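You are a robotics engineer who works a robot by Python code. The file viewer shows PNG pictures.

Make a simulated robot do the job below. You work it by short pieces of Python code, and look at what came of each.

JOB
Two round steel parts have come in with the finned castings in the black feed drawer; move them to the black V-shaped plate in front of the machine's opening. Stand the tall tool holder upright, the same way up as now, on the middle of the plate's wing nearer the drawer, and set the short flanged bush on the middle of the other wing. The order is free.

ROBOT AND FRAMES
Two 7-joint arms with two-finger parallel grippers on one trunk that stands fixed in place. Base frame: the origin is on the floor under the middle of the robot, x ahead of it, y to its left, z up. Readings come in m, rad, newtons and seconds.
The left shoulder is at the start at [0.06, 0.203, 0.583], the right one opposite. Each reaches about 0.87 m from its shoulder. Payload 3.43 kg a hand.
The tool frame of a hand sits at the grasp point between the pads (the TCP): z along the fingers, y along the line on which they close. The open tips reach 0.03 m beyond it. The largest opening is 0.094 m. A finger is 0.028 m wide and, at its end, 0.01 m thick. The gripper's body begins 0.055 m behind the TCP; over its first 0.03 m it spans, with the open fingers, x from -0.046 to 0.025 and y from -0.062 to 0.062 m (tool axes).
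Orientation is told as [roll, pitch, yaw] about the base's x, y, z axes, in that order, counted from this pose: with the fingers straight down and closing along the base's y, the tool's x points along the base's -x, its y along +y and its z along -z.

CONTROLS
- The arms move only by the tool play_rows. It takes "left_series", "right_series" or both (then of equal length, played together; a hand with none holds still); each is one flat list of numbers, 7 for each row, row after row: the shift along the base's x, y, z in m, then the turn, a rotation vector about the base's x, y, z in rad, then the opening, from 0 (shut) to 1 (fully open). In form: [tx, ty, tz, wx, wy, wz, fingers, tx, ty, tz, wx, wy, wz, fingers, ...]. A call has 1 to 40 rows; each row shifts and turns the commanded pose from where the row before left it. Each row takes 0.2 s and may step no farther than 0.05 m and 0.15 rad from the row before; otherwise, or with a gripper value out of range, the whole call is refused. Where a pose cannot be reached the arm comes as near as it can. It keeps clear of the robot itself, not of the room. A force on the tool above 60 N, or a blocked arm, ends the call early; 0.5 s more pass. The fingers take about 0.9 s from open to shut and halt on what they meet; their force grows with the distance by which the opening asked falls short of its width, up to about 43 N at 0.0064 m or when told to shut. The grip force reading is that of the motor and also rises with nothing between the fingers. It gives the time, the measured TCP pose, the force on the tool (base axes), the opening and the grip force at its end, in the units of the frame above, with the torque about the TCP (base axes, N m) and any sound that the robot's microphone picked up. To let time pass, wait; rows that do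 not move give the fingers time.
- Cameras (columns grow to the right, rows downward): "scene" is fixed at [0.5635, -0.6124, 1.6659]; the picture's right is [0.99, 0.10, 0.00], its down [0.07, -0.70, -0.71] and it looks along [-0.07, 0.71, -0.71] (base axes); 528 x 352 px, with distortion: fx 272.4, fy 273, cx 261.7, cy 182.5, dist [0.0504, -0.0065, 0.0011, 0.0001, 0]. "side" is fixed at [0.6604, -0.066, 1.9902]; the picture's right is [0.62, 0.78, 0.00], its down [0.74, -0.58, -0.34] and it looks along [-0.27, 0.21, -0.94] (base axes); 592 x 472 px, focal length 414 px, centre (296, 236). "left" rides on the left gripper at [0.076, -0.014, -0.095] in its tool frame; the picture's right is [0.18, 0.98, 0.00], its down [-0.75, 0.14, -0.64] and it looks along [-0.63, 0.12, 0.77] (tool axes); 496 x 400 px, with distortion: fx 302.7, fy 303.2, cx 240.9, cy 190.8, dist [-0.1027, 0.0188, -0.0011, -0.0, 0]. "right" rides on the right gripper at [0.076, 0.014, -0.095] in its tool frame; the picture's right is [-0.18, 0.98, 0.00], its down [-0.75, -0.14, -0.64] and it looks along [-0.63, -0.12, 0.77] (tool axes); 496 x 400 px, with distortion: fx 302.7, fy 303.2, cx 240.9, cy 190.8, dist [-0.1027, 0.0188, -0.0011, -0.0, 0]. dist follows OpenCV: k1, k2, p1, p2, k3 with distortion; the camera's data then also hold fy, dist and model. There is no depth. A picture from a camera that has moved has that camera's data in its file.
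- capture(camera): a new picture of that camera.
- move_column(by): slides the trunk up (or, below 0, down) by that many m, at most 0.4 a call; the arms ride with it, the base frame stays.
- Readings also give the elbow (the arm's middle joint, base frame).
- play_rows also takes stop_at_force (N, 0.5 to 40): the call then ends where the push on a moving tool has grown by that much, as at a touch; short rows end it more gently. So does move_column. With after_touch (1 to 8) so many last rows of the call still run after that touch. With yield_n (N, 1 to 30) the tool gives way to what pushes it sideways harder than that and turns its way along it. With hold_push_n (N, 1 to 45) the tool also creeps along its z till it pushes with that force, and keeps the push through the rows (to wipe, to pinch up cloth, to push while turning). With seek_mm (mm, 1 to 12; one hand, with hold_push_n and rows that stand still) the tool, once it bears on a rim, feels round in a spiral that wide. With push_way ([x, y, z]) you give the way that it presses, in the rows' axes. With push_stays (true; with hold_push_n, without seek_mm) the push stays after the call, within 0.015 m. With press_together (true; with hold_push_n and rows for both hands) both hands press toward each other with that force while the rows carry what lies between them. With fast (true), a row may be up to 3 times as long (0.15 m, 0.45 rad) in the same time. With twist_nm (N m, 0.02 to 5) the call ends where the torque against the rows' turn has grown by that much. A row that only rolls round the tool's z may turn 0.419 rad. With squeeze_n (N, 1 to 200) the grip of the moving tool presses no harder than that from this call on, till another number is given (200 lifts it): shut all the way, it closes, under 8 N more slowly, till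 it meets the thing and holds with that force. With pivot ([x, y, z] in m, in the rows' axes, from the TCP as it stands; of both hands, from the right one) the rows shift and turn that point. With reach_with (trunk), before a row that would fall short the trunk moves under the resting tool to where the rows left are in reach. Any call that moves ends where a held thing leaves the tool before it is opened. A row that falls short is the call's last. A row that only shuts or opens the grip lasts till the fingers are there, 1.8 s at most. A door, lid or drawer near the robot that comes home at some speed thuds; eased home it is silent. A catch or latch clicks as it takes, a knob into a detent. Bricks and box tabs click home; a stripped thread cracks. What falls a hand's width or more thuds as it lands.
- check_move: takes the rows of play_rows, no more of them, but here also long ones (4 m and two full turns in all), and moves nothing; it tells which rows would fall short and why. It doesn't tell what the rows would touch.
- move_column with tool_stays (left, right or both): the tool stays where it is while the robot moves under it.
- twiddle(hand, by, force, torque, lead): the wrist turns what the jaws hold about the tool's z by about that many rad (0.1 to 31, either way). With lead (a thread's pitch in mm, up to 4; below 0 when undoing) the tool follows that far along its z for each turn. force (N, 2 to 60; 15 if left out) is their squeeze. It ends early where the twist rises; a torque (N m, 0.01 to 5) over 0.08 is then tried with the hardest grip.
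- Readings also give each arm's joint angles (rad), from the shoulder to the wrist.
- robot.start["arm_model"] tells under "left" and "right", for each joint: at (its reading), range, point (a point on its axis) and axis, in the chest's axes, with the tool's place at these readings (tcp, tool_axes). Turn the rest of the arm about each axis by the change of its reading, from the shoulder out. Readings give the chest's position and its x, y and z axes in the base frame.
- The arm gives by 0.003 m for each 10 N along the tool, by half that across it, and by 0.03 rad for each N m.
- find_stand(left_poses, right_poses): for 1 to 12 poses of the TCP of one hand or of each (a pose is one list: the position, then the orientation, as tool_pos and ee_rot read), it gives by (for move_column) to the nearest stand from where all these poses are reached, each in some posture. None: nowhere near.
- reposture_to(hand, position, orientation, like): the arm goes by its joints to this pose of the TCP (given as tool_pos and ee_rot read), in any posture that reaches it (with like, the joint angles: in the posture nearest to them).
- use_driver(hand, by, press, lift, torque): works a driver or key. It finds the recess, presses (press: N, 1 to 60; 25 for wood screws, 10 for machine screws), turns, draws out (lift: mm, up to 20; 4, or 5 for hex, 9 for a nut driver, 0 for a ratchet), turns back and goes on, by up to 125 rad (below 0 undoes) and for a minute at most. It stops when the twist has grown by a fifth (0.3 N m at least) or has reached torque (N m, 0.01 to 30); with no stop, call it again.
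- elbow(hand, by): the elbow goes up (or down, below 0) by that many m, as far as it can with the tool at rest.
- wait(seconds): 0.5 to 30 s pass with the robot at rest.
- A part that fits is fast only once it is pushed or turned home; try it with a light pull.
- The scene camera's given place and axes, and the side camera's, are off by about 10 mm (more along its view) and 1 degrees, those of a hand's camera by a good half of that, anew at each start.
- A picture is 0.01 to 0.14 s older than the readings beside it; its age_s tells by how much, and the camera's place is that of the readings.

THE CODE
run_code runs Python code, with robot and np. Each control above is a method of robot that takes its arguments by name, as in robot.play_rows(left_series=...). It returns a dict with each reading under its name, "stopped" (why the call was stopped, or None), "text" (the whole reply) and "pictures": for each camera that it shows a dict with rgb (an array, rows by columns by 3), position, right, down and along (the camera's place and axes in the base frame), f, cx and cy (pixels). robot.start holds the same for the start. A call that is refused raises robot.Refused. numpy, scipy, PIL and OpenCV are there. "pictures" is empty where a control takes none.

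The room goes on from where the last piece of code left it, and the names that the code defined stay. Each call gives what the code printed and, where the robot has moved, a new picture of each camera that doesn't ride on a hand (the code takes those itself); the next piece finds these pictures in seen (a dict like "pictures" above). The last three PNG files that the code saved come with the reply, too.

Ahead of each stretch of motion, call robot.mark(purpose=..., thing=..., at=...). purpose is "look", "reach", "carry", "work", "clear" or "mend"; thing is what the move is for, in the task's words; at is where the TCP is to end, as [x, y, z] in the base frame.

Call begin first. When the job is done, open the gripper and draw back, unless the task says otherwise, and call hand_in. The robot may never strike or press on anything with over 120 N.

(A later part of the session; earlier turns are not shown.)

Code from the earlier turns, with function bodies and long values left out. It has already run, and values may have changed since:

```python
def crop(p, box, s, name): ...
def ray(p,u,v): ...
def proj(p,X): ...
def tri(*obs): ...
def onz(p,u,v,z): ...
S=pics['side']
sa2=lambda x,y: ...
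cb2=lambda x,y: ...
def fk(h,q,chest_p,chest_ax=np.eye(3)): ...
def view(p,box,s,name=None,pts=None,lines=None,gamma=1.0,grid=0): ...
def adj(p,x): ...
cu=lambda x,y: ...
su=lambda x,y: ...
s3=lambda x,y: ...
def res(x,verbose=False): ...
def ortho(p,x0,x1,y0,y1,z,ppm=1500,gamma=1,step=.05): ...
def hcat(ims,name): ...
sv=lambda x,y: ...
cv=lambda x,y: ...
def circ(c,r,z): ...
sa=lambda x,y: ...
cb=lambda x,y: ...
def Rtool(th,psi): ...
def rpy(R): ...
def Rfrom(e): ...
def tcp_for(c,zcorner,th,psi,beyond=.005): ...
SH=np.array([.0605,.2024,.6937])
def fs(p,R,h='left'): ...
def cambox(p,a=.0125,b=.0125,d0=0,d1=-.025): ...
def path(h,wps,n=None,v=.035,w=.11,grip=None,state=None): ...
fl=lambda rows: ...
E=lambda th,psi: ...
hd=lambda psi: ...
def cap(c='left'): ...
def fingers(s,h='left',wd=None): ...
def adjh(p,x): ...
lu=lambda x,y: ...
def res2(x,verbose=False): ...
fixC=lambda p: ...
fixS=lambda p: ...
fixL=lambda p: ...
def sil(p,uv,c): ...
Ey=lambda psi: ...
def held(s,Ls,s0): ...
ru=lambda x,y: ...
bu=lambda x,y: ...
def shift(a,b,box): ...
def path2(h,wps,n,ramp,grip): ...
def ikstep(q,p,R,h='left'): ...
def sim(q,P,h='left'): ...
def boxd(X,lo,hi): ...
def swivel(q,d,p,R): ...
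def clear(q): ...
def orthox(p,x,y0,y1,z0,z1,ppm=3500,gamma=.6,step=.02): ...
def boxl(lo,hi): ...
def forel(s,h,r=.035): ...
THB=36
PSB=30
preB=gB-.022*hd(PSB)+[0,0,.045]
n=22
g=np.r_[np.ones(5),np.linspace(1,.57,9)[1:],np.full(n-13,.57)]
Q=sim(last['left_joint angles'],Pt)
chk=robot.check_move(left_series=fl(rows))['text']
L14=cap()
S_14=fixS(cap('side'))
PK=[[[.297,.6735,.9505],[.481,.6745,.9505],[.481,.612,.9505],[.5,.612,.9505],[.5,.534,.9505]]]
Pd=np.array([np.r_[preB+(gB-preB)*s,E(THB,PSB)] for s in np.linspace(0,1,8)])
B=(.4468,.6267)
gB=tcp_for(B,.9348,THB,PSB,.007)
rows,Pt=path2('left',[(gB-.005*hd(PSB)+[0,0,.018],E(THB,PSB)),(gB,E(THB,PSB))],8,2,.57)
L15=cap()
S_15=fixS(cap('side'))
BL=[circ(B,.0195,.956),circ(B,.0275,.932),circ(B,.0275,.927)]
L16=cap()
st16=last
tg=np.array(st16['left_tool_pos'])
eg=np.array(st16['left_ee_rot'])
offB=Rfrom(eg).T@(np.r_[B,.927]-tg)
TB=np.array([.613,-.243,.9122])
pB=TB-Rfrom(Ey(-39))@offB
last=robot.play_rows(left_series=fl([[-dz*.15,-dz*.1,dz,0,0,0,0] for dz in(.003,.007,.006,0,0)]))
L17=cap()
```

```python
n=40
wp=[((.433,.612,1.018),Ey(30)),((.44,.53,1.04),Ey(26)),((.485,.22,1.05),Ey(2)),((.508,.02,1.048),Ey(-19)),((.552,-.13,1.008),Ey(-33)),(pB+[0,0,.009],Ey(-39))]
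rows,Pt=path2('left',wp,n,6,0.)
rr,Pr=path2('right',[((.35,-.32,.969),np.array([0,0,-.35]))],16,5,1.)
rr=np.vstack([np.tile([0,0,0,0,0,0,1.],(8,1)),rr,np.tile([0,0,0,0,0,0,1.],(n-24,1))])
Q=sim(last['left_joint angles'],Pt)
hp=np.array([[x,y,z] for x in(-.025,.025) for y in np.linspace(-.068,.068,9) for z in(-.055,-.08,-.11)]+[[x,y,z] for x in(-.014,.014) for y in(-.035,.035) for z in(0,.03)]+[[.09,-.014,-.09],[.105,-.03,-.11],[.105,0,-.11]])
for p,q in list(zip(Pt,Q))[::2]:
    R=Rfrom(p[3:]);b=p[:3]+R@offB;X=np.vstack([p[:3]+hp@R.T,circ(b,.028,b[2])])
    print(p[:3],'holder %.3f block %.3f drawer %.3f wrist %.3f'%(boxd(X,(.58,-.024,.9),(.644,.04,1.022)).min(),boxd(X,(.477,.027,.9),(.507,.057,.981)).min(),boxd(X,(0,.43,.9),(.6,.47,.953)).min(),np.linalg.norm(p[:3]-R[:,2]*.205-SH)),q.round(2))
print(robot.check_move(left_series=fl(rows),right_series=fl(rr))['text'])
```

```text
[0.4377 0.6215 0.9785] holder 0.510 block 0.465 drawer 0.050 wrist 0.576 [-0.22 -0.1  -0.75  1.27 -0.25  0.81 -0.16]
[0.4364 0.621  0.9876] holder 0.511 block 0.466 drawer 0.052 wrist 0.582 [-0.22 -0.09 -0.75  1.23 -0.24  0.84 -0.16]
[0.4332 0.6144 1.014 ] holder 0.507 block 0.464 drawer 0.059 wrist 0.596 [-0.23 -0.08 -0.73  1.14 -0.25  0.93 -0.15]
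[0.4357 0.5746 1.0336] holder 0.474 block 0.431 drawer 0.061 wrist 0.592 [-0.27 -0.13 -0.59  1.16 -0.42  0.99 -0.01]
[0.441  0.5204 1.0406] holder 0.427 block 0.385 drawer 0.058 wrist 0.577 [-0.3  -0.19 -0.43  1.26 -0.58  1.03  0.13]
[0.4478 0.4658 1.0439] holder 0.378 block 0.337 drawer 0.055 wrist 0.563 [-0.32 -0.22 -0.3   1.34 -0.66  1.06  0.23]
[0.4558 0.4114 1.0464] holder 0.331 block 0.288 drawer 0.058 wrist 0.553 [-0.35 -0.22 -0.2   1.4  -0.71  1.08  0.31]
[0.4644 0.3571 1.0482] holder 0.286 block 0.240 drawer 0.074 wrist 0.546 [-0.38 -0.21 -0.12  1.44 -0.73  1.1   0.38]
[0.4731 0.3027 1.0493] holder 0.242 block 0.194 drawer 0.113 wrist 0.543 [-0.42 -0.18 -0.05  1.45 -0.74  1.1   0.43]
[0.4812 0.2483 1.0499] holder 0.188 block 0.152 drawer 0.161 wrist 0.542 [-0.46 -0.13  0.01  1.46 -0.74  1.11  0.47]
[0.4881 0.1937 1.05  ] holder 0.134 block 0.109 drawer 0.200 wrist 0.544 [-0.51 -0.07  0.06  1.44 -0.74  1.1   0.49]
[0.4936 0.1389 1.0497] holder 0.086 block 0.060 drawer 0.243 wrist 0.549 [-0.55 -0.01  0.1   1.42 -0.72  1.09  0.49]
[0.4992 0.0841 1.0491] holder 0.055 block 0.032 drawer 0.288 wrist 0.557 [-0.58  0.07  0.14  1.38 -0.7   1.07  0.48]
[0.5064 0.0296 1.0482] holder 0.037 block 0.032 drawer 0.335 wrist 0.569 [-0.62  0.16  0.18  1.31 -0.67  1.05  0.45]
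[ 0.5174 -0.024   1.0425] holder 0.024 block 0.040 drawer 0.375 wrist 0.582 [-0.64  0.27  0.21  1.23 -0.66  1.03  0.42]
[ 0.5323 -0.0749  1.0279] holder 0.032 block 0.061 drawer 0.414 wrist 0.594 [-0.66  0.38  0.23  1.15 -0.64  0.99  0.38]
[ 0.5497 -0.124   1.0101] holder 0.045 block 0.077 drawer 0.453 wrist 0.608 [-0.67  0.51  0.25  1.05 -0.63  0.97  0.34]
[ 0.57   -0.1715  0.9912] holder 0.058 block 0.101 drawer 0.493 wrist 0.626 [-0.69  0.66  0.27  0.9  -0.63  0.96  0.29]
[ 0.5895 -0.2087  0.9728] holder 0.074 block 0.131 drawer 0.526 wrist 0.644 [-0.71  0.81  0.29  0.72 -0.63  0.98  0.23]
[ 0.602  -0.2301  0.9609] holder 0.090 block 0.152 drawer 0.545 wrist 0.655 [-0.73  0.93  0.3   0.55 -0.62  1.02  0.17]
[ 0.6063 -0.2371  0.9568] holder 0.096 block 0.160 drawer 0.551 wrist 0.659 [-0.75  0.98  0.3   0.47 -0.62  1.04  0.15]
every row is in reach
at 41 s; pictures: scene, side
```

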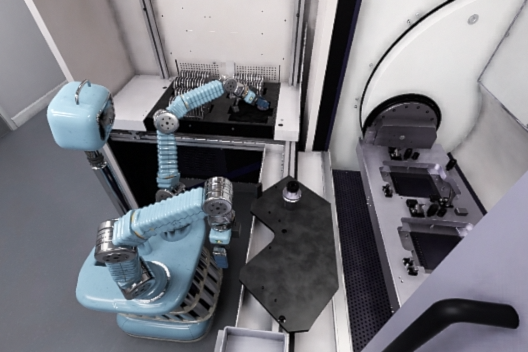

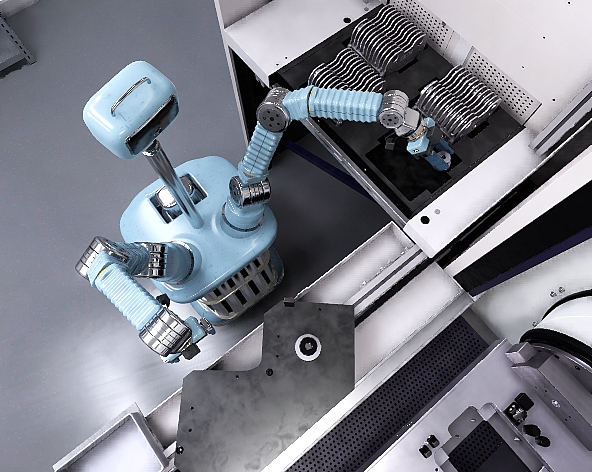

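```python
wp=[((.433,.612,1.018),Ey(30)),((.44,.53,1.04),Ey(26)),((.48,.22,1.053),Ey(2)),((.50,.02,1.053),Ey(-19)),((.548,-.13,1.012),Ey(-33)),(pB+[0,0,.009],Ey(-39))]
rows,Pt=path2('left',wp,n,6,0.)
assert robot.check_move(left_series=fl(rows),right_series=fl(rr))['text'].startswith('every')
robot.mark(purpose='carry',thing='short flanged bush',at=fl(pB))
last=robot.play_rows(left_series=fl(rows),right_series=fl(rr));print(last['text'])
L18=cap();st18=last;print(shift(L17,L18,(195,90,275,185)))
Lh=held(last,BL,st16)
hcat([view(fixL(L18),(0,0,496,400),2,gamma=.6,lines=Lh).rotate(180),view(fixC(cap('scene')),(225,215,345,340),6,gamma=.6)],'k.png')
```

```text
time_s: 49.9
left_tool_pos: [0.6057, -0.2393, 0.957]
left_ee_rot: [0.001, -0.941, -0.681]
left_wrist_force: [0.3, 0.2, -4.0]
left_torque: [0.01, 0.03, -0.02]
left_width: 0.0389
left_finger_force: 43.2
left_joint angles: [-0.74, 0.955, 0.323, 0.504, -0.644, 1.035, 0.164]
left_elbow: [0.2752, 0.0636, 0.9259]
right_tool_pos: [0.3499, -0.323, 0.9694]
right_ee_rot: [0.003, 0.003, -0.346]
right_wrist_force: [-0.1, -0.5, -0.4]
right_torque: [0.01, -0.02, 0.01]
right_width: 0.0941
right_finger_force: 0.0
right_joint angles: [-0.799, -0.091, -0.538, 1.276, -0.422, 2.002, 0.445]
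right_elbow: [0.0732, -0.3341, 1.0132]
left joints allow a turn about the tool's z of: [3.142, -2.967]
right joints allow a turn about the tool's z of: [2.443, -3.491]
trunk travel left (down, up): [-0.25, 0.0]
chest position: [0.0022, -0.0018, 0.694]
chest axes: [[1.0, 0.0, -0.0024], [0.0, 1.0, 0.0016], [0.0024, -0.0016, 1.0]]
(0.792, array([-0.6798, -0.5376], dtype=float32))
at 50 s; pictures: scene, side, k.png
```

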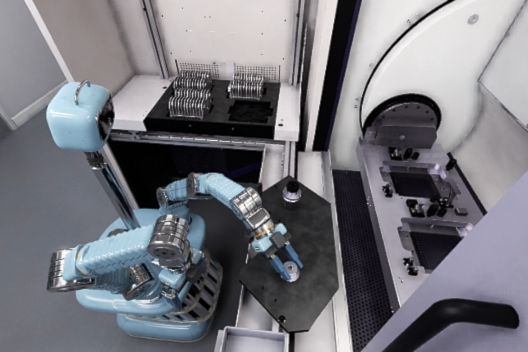

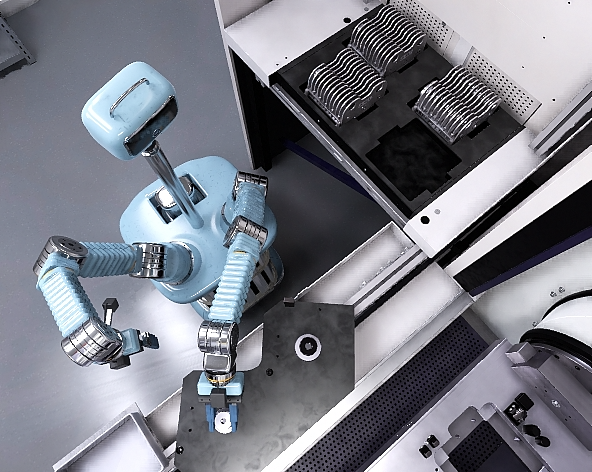

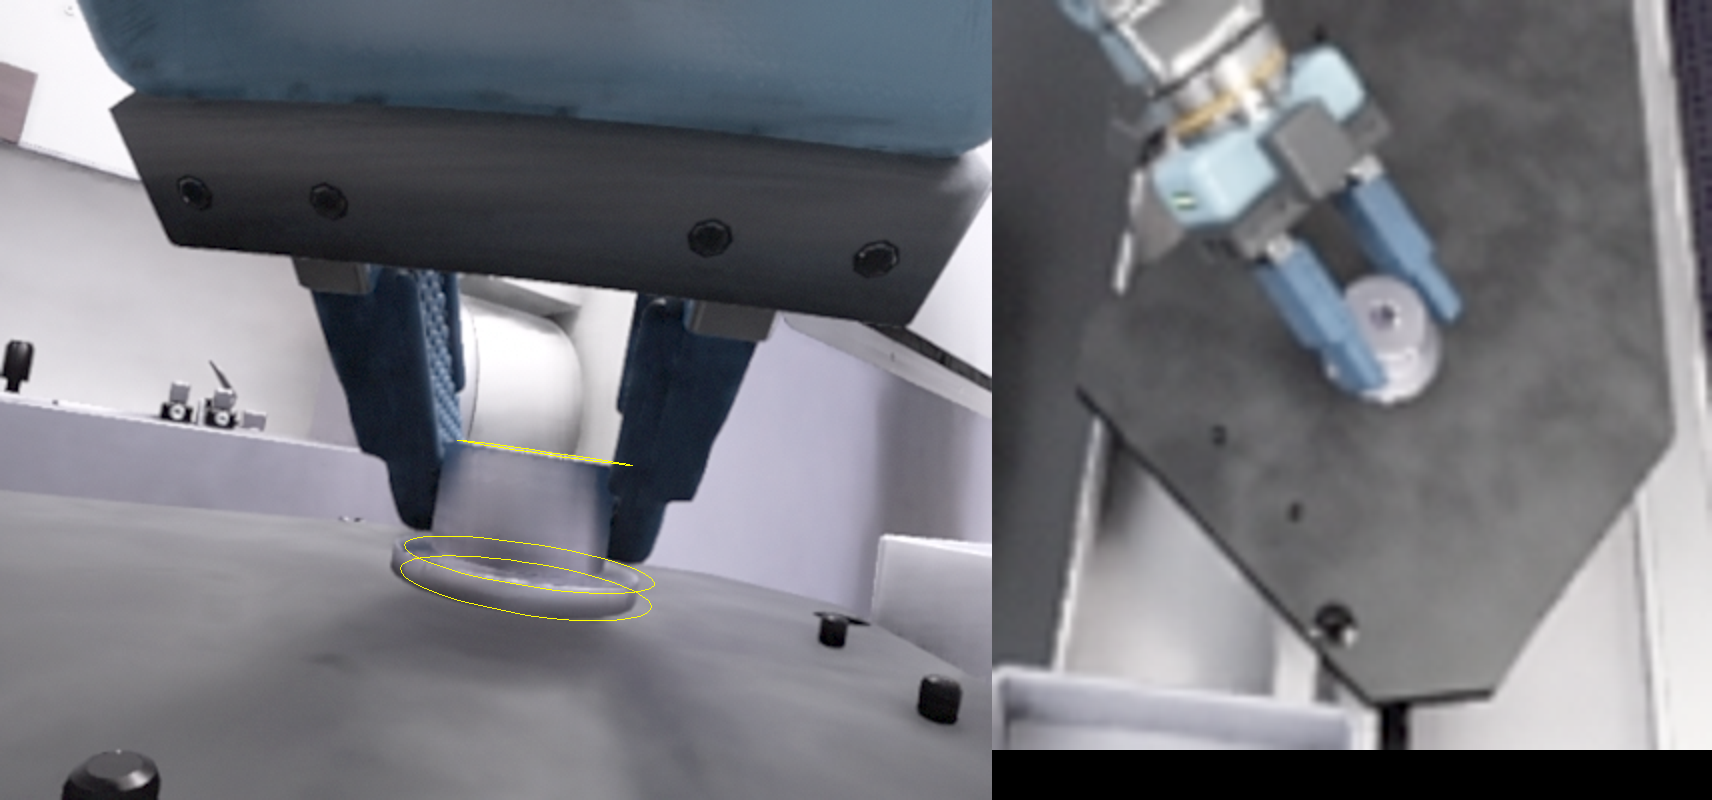

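```python
last=robot.play_rows(left_series=fl([[0,0,-dz,0,0,0,0] for dz in(.003,.003)+(.002,)*6]),stop_at_force=4);print(last['text'])
L19=cap();st19=last
view(fixL(L19),(100,20,380,260),4,gamma=.6).rotate(180).save('l.png')
```

```text
time_s: 51.6
left_tool_pos: [0.6051, -0.2377, 0.9474]
left_ee_rot: [-0.003, -0.943, -0.68]
left_wrist_force: [0.7, 0.2, -0.7]
left_torque: [-0.04, 0.11, 0.04]
left_width: 0.0389
left_finger_force: 43.2
left_joint angles: [-0.724, 0.922, 0.316, 0.597, -0.646, 0.984, 0.195]
left_elbow: [0.2722, 0.073, 0.9356]
right_tool_pos: [0.3498, -0.3227, 0.9696]
right_ee_rot: [0.003, 0.003, -0.346]
right_wrist_force: [0.3, -0.1, 0.4]
right_torque: [-0.01, 0.0, 0.03]
right_width: 0.0941
right_finger_force: 0.1
right_joint angles: [-0.799, -0.091, -0.538, 1.276, -0.422, 2.002, 0.445]
right_elbow: [0.074, -0.334, 1.0129]
left joints allow a turn about the tool's z of: [3.316, -2.967]
trunk travel left (down, up): [-0.25, 0.0]
chest position: [0.0021, -0.0018, 0.694]
chest axes: [[1.0, 0.0, -0.0022], [0.0, 1.0, 0.0015], [0.0022, -0.0015, 1.0]]
stopped in row 6 (left hand): the force on the tool changed by as much as was asked; the commanded pose now lies on the row's line, as far along as the tool got
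at 52 s; pictures: scene, side, l.png
```

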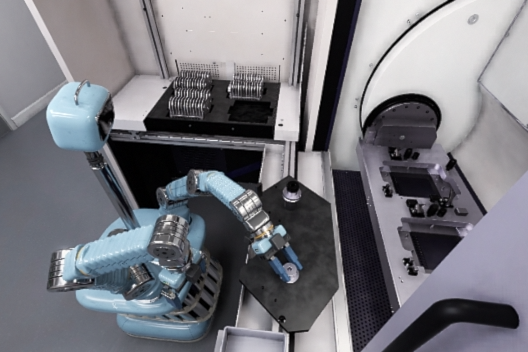

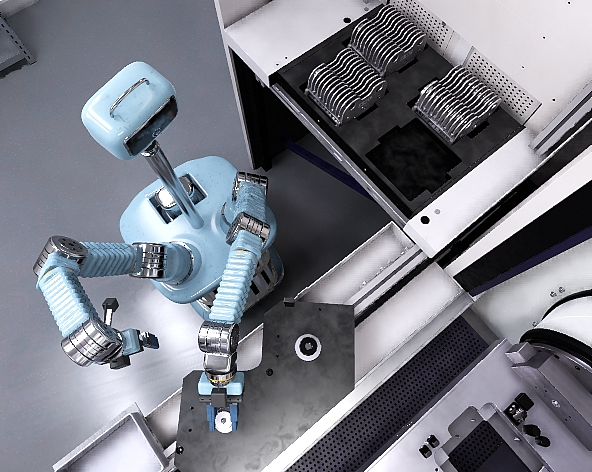

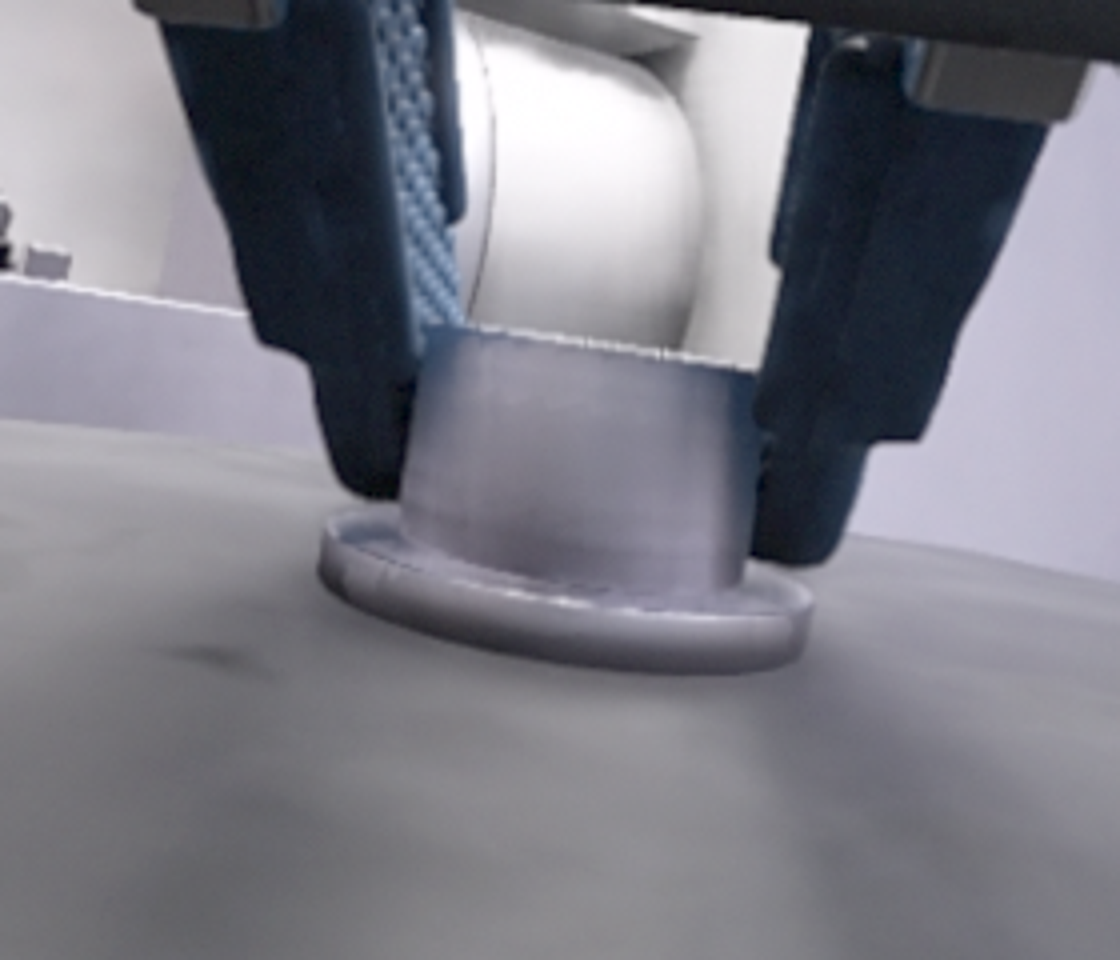

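```python
t=np.array(last['left_tool_pos']);end=t-.135*hd(-39)+[0,0,.092]
robot.mark(purpose='clear',thing='short flanged bush',at=fl(end))
rows,Pt=path2('left',[(end,Ey(-39))],9,3,1.)
rows=np.vstack([[0,0,0,0,0,0,.72],rows])
assert robot.check_move(left_series=fl(rows))['text'].startswith('every')
last=robot.play_rows(left_series=fl(rows));print(last['text'])
Lf=cap();Sf=fixS(cap('side'));Cf=fixC(cap('scene'))
hcat([ortho(Cf,.4,.85,-.48,.22,.915,1300),ortho(Sf,.4,.85,-.48,.22,.915,1300),view(fixL(Lf),(0,0,496,400),1,gamma=.6).rotate(180)],'m.png')
hcat([view(S,(270,0,540,230),3),view(Sf,(270,0,540,230),3)],'n.png')
view(Cf,(230,165,350,340),6,'o.png',gamma=.6)
```

```text
time_s: 54.1
left_tool_pos: [0.499, -0.1522, 1.0396]
left_ee_rot: [-0.002, -0.942, -0.678]
left_wrist_force: [0.2, 0.4, 0.4]
left_torque: [0.02, 0.0, 0.01]
left_width: 0.094
left_finger_force: 0.0
left_joint angles: [-0.723, 0.483, 0.326, 1.016, -0.606, 1.04, 0.293]
left_elbow: [0.1955, 0.1761, 1.0104]
right_tool_pos: [0.3498, -0.3226, 0.9696]
right_ee_rot: [0.003, 0.003, -0.346]
right_wrist_force: [-0.1, 0.0, -0.2]
right_torque: [0.03, -0.02, 0.01]
right_width: 0.0941
right_finger_force: 0.1
right_joint angles: [-0.798, -0.089, -0.539, 1.274, -0.421, 2.002, 0.442]
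right_elbow: [0.074, -0.334, 1.0129]
left joints allow a turn about the tool's z of: [3.491, -2.967]
trunk travel left (down, up): [-0.25, 0.0]
chest position: [0.0018, -0.0014, 0.6941]
chest axes: [[1.0, 0.0, -0.0017], [0.0, 1.0, 0.001], [0.0017, -0.001, 1.0]]
at 54 s; pictures: scene, side, m.png, n.png, o.png
```

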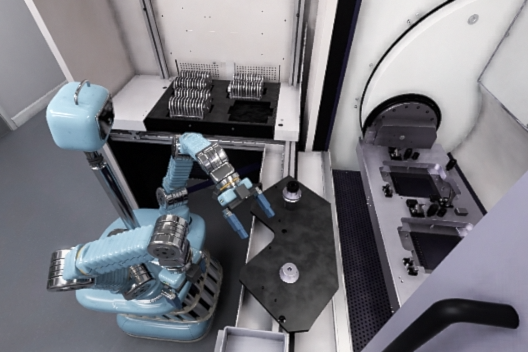

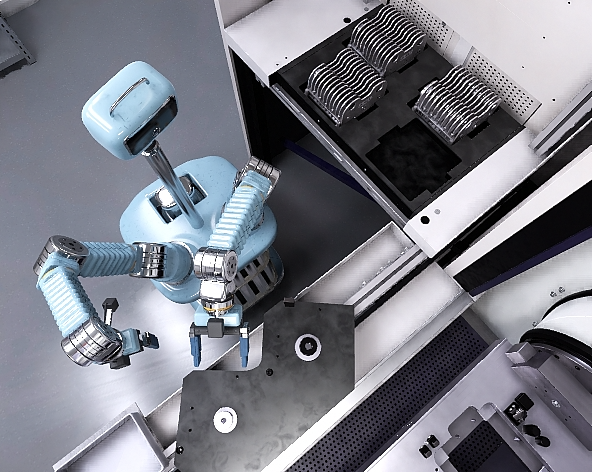

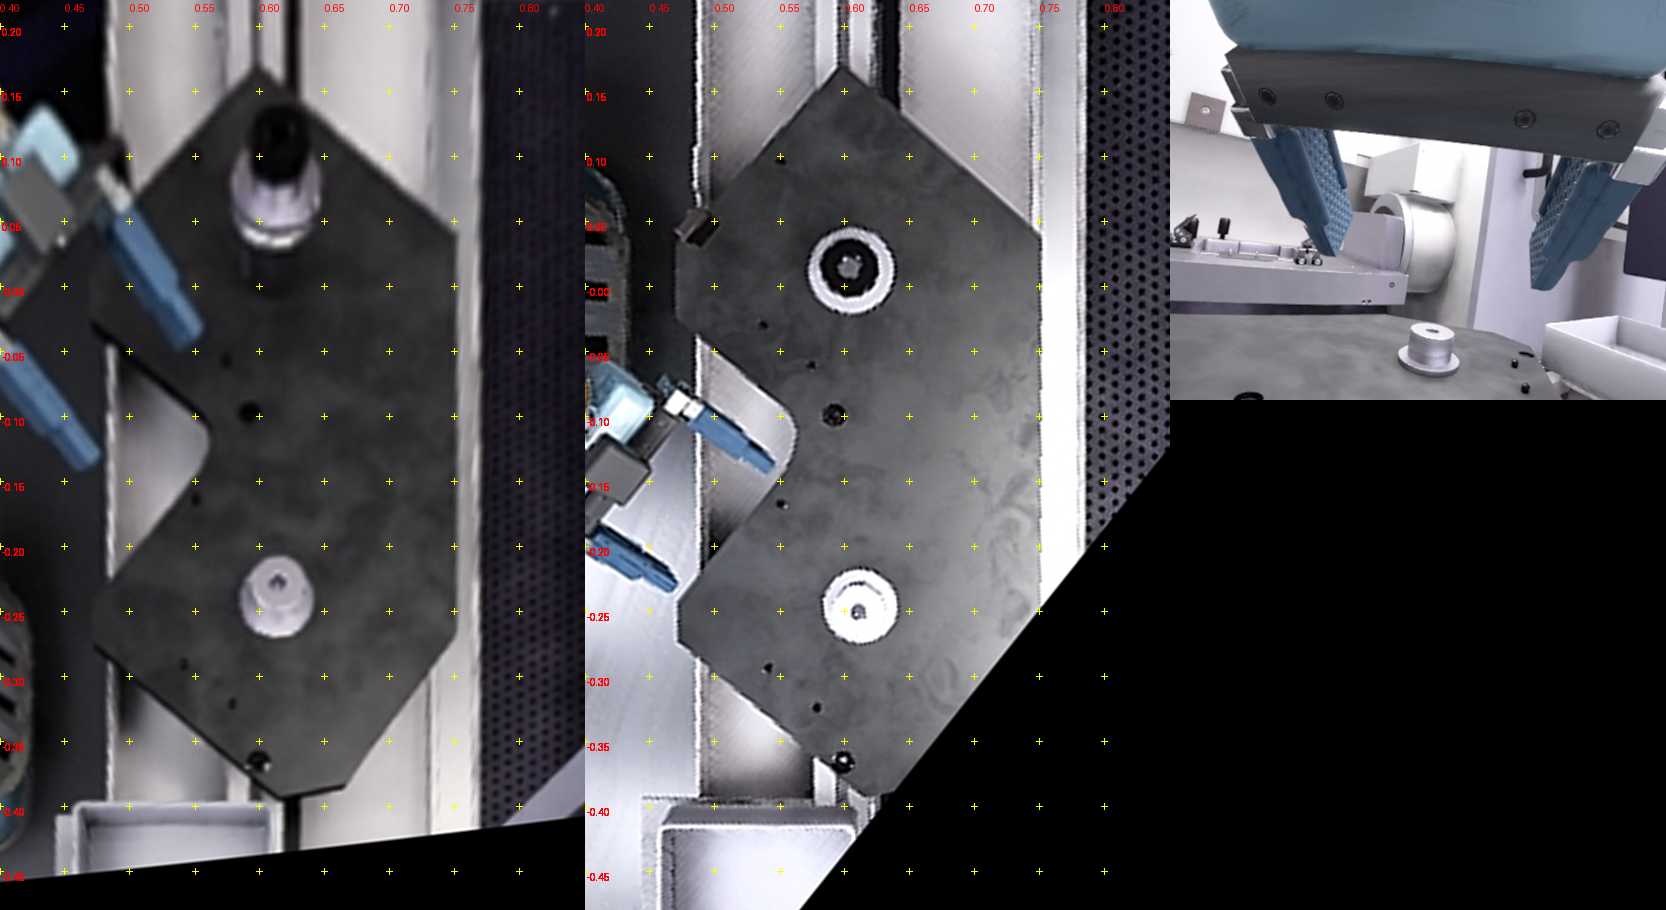

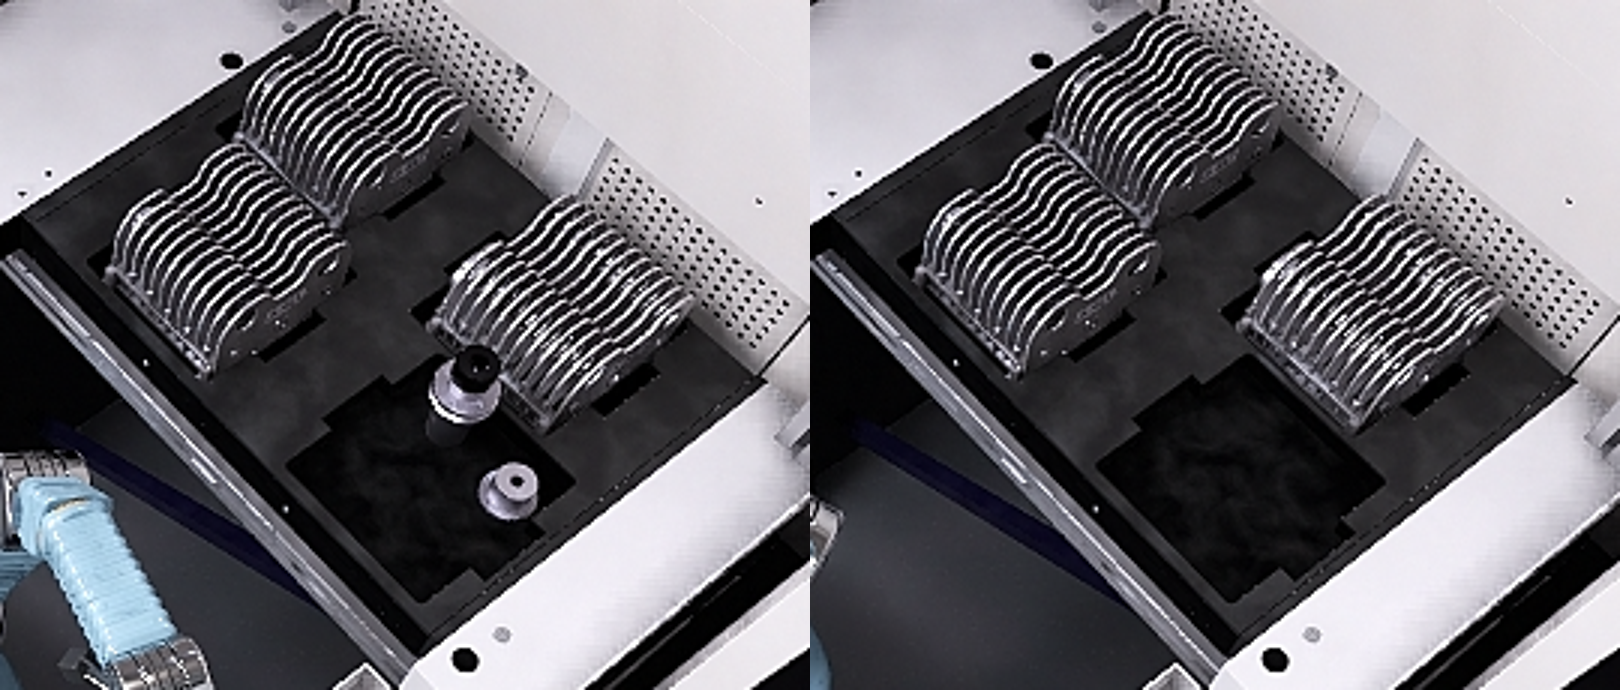

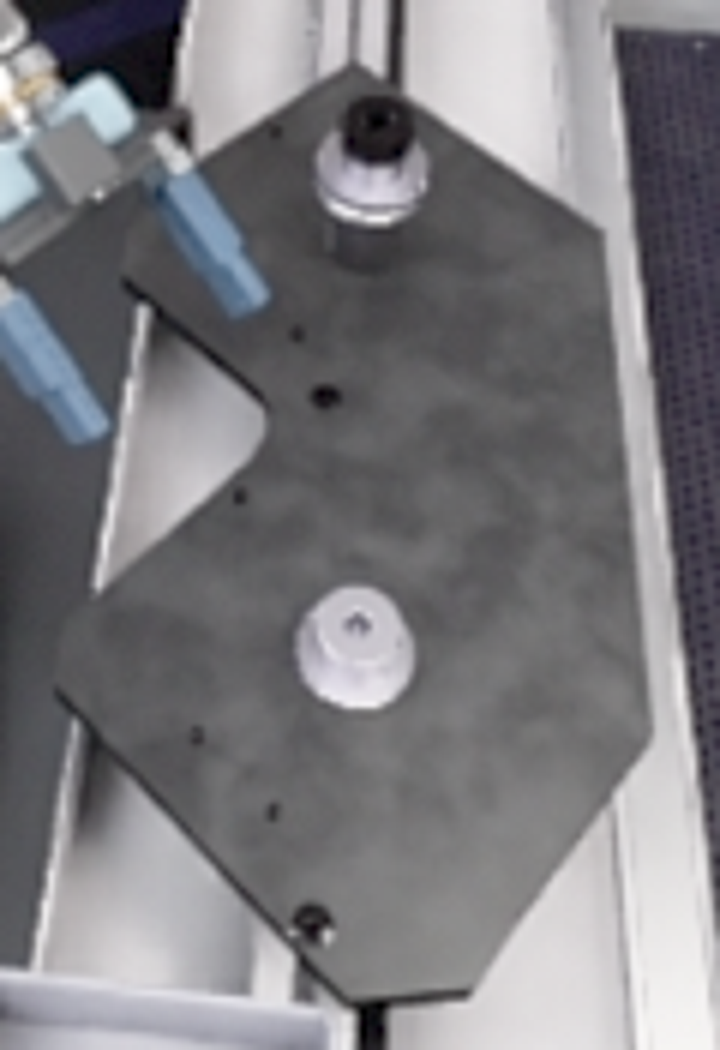

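Request:
hand_in()

```text
Handed in.
```

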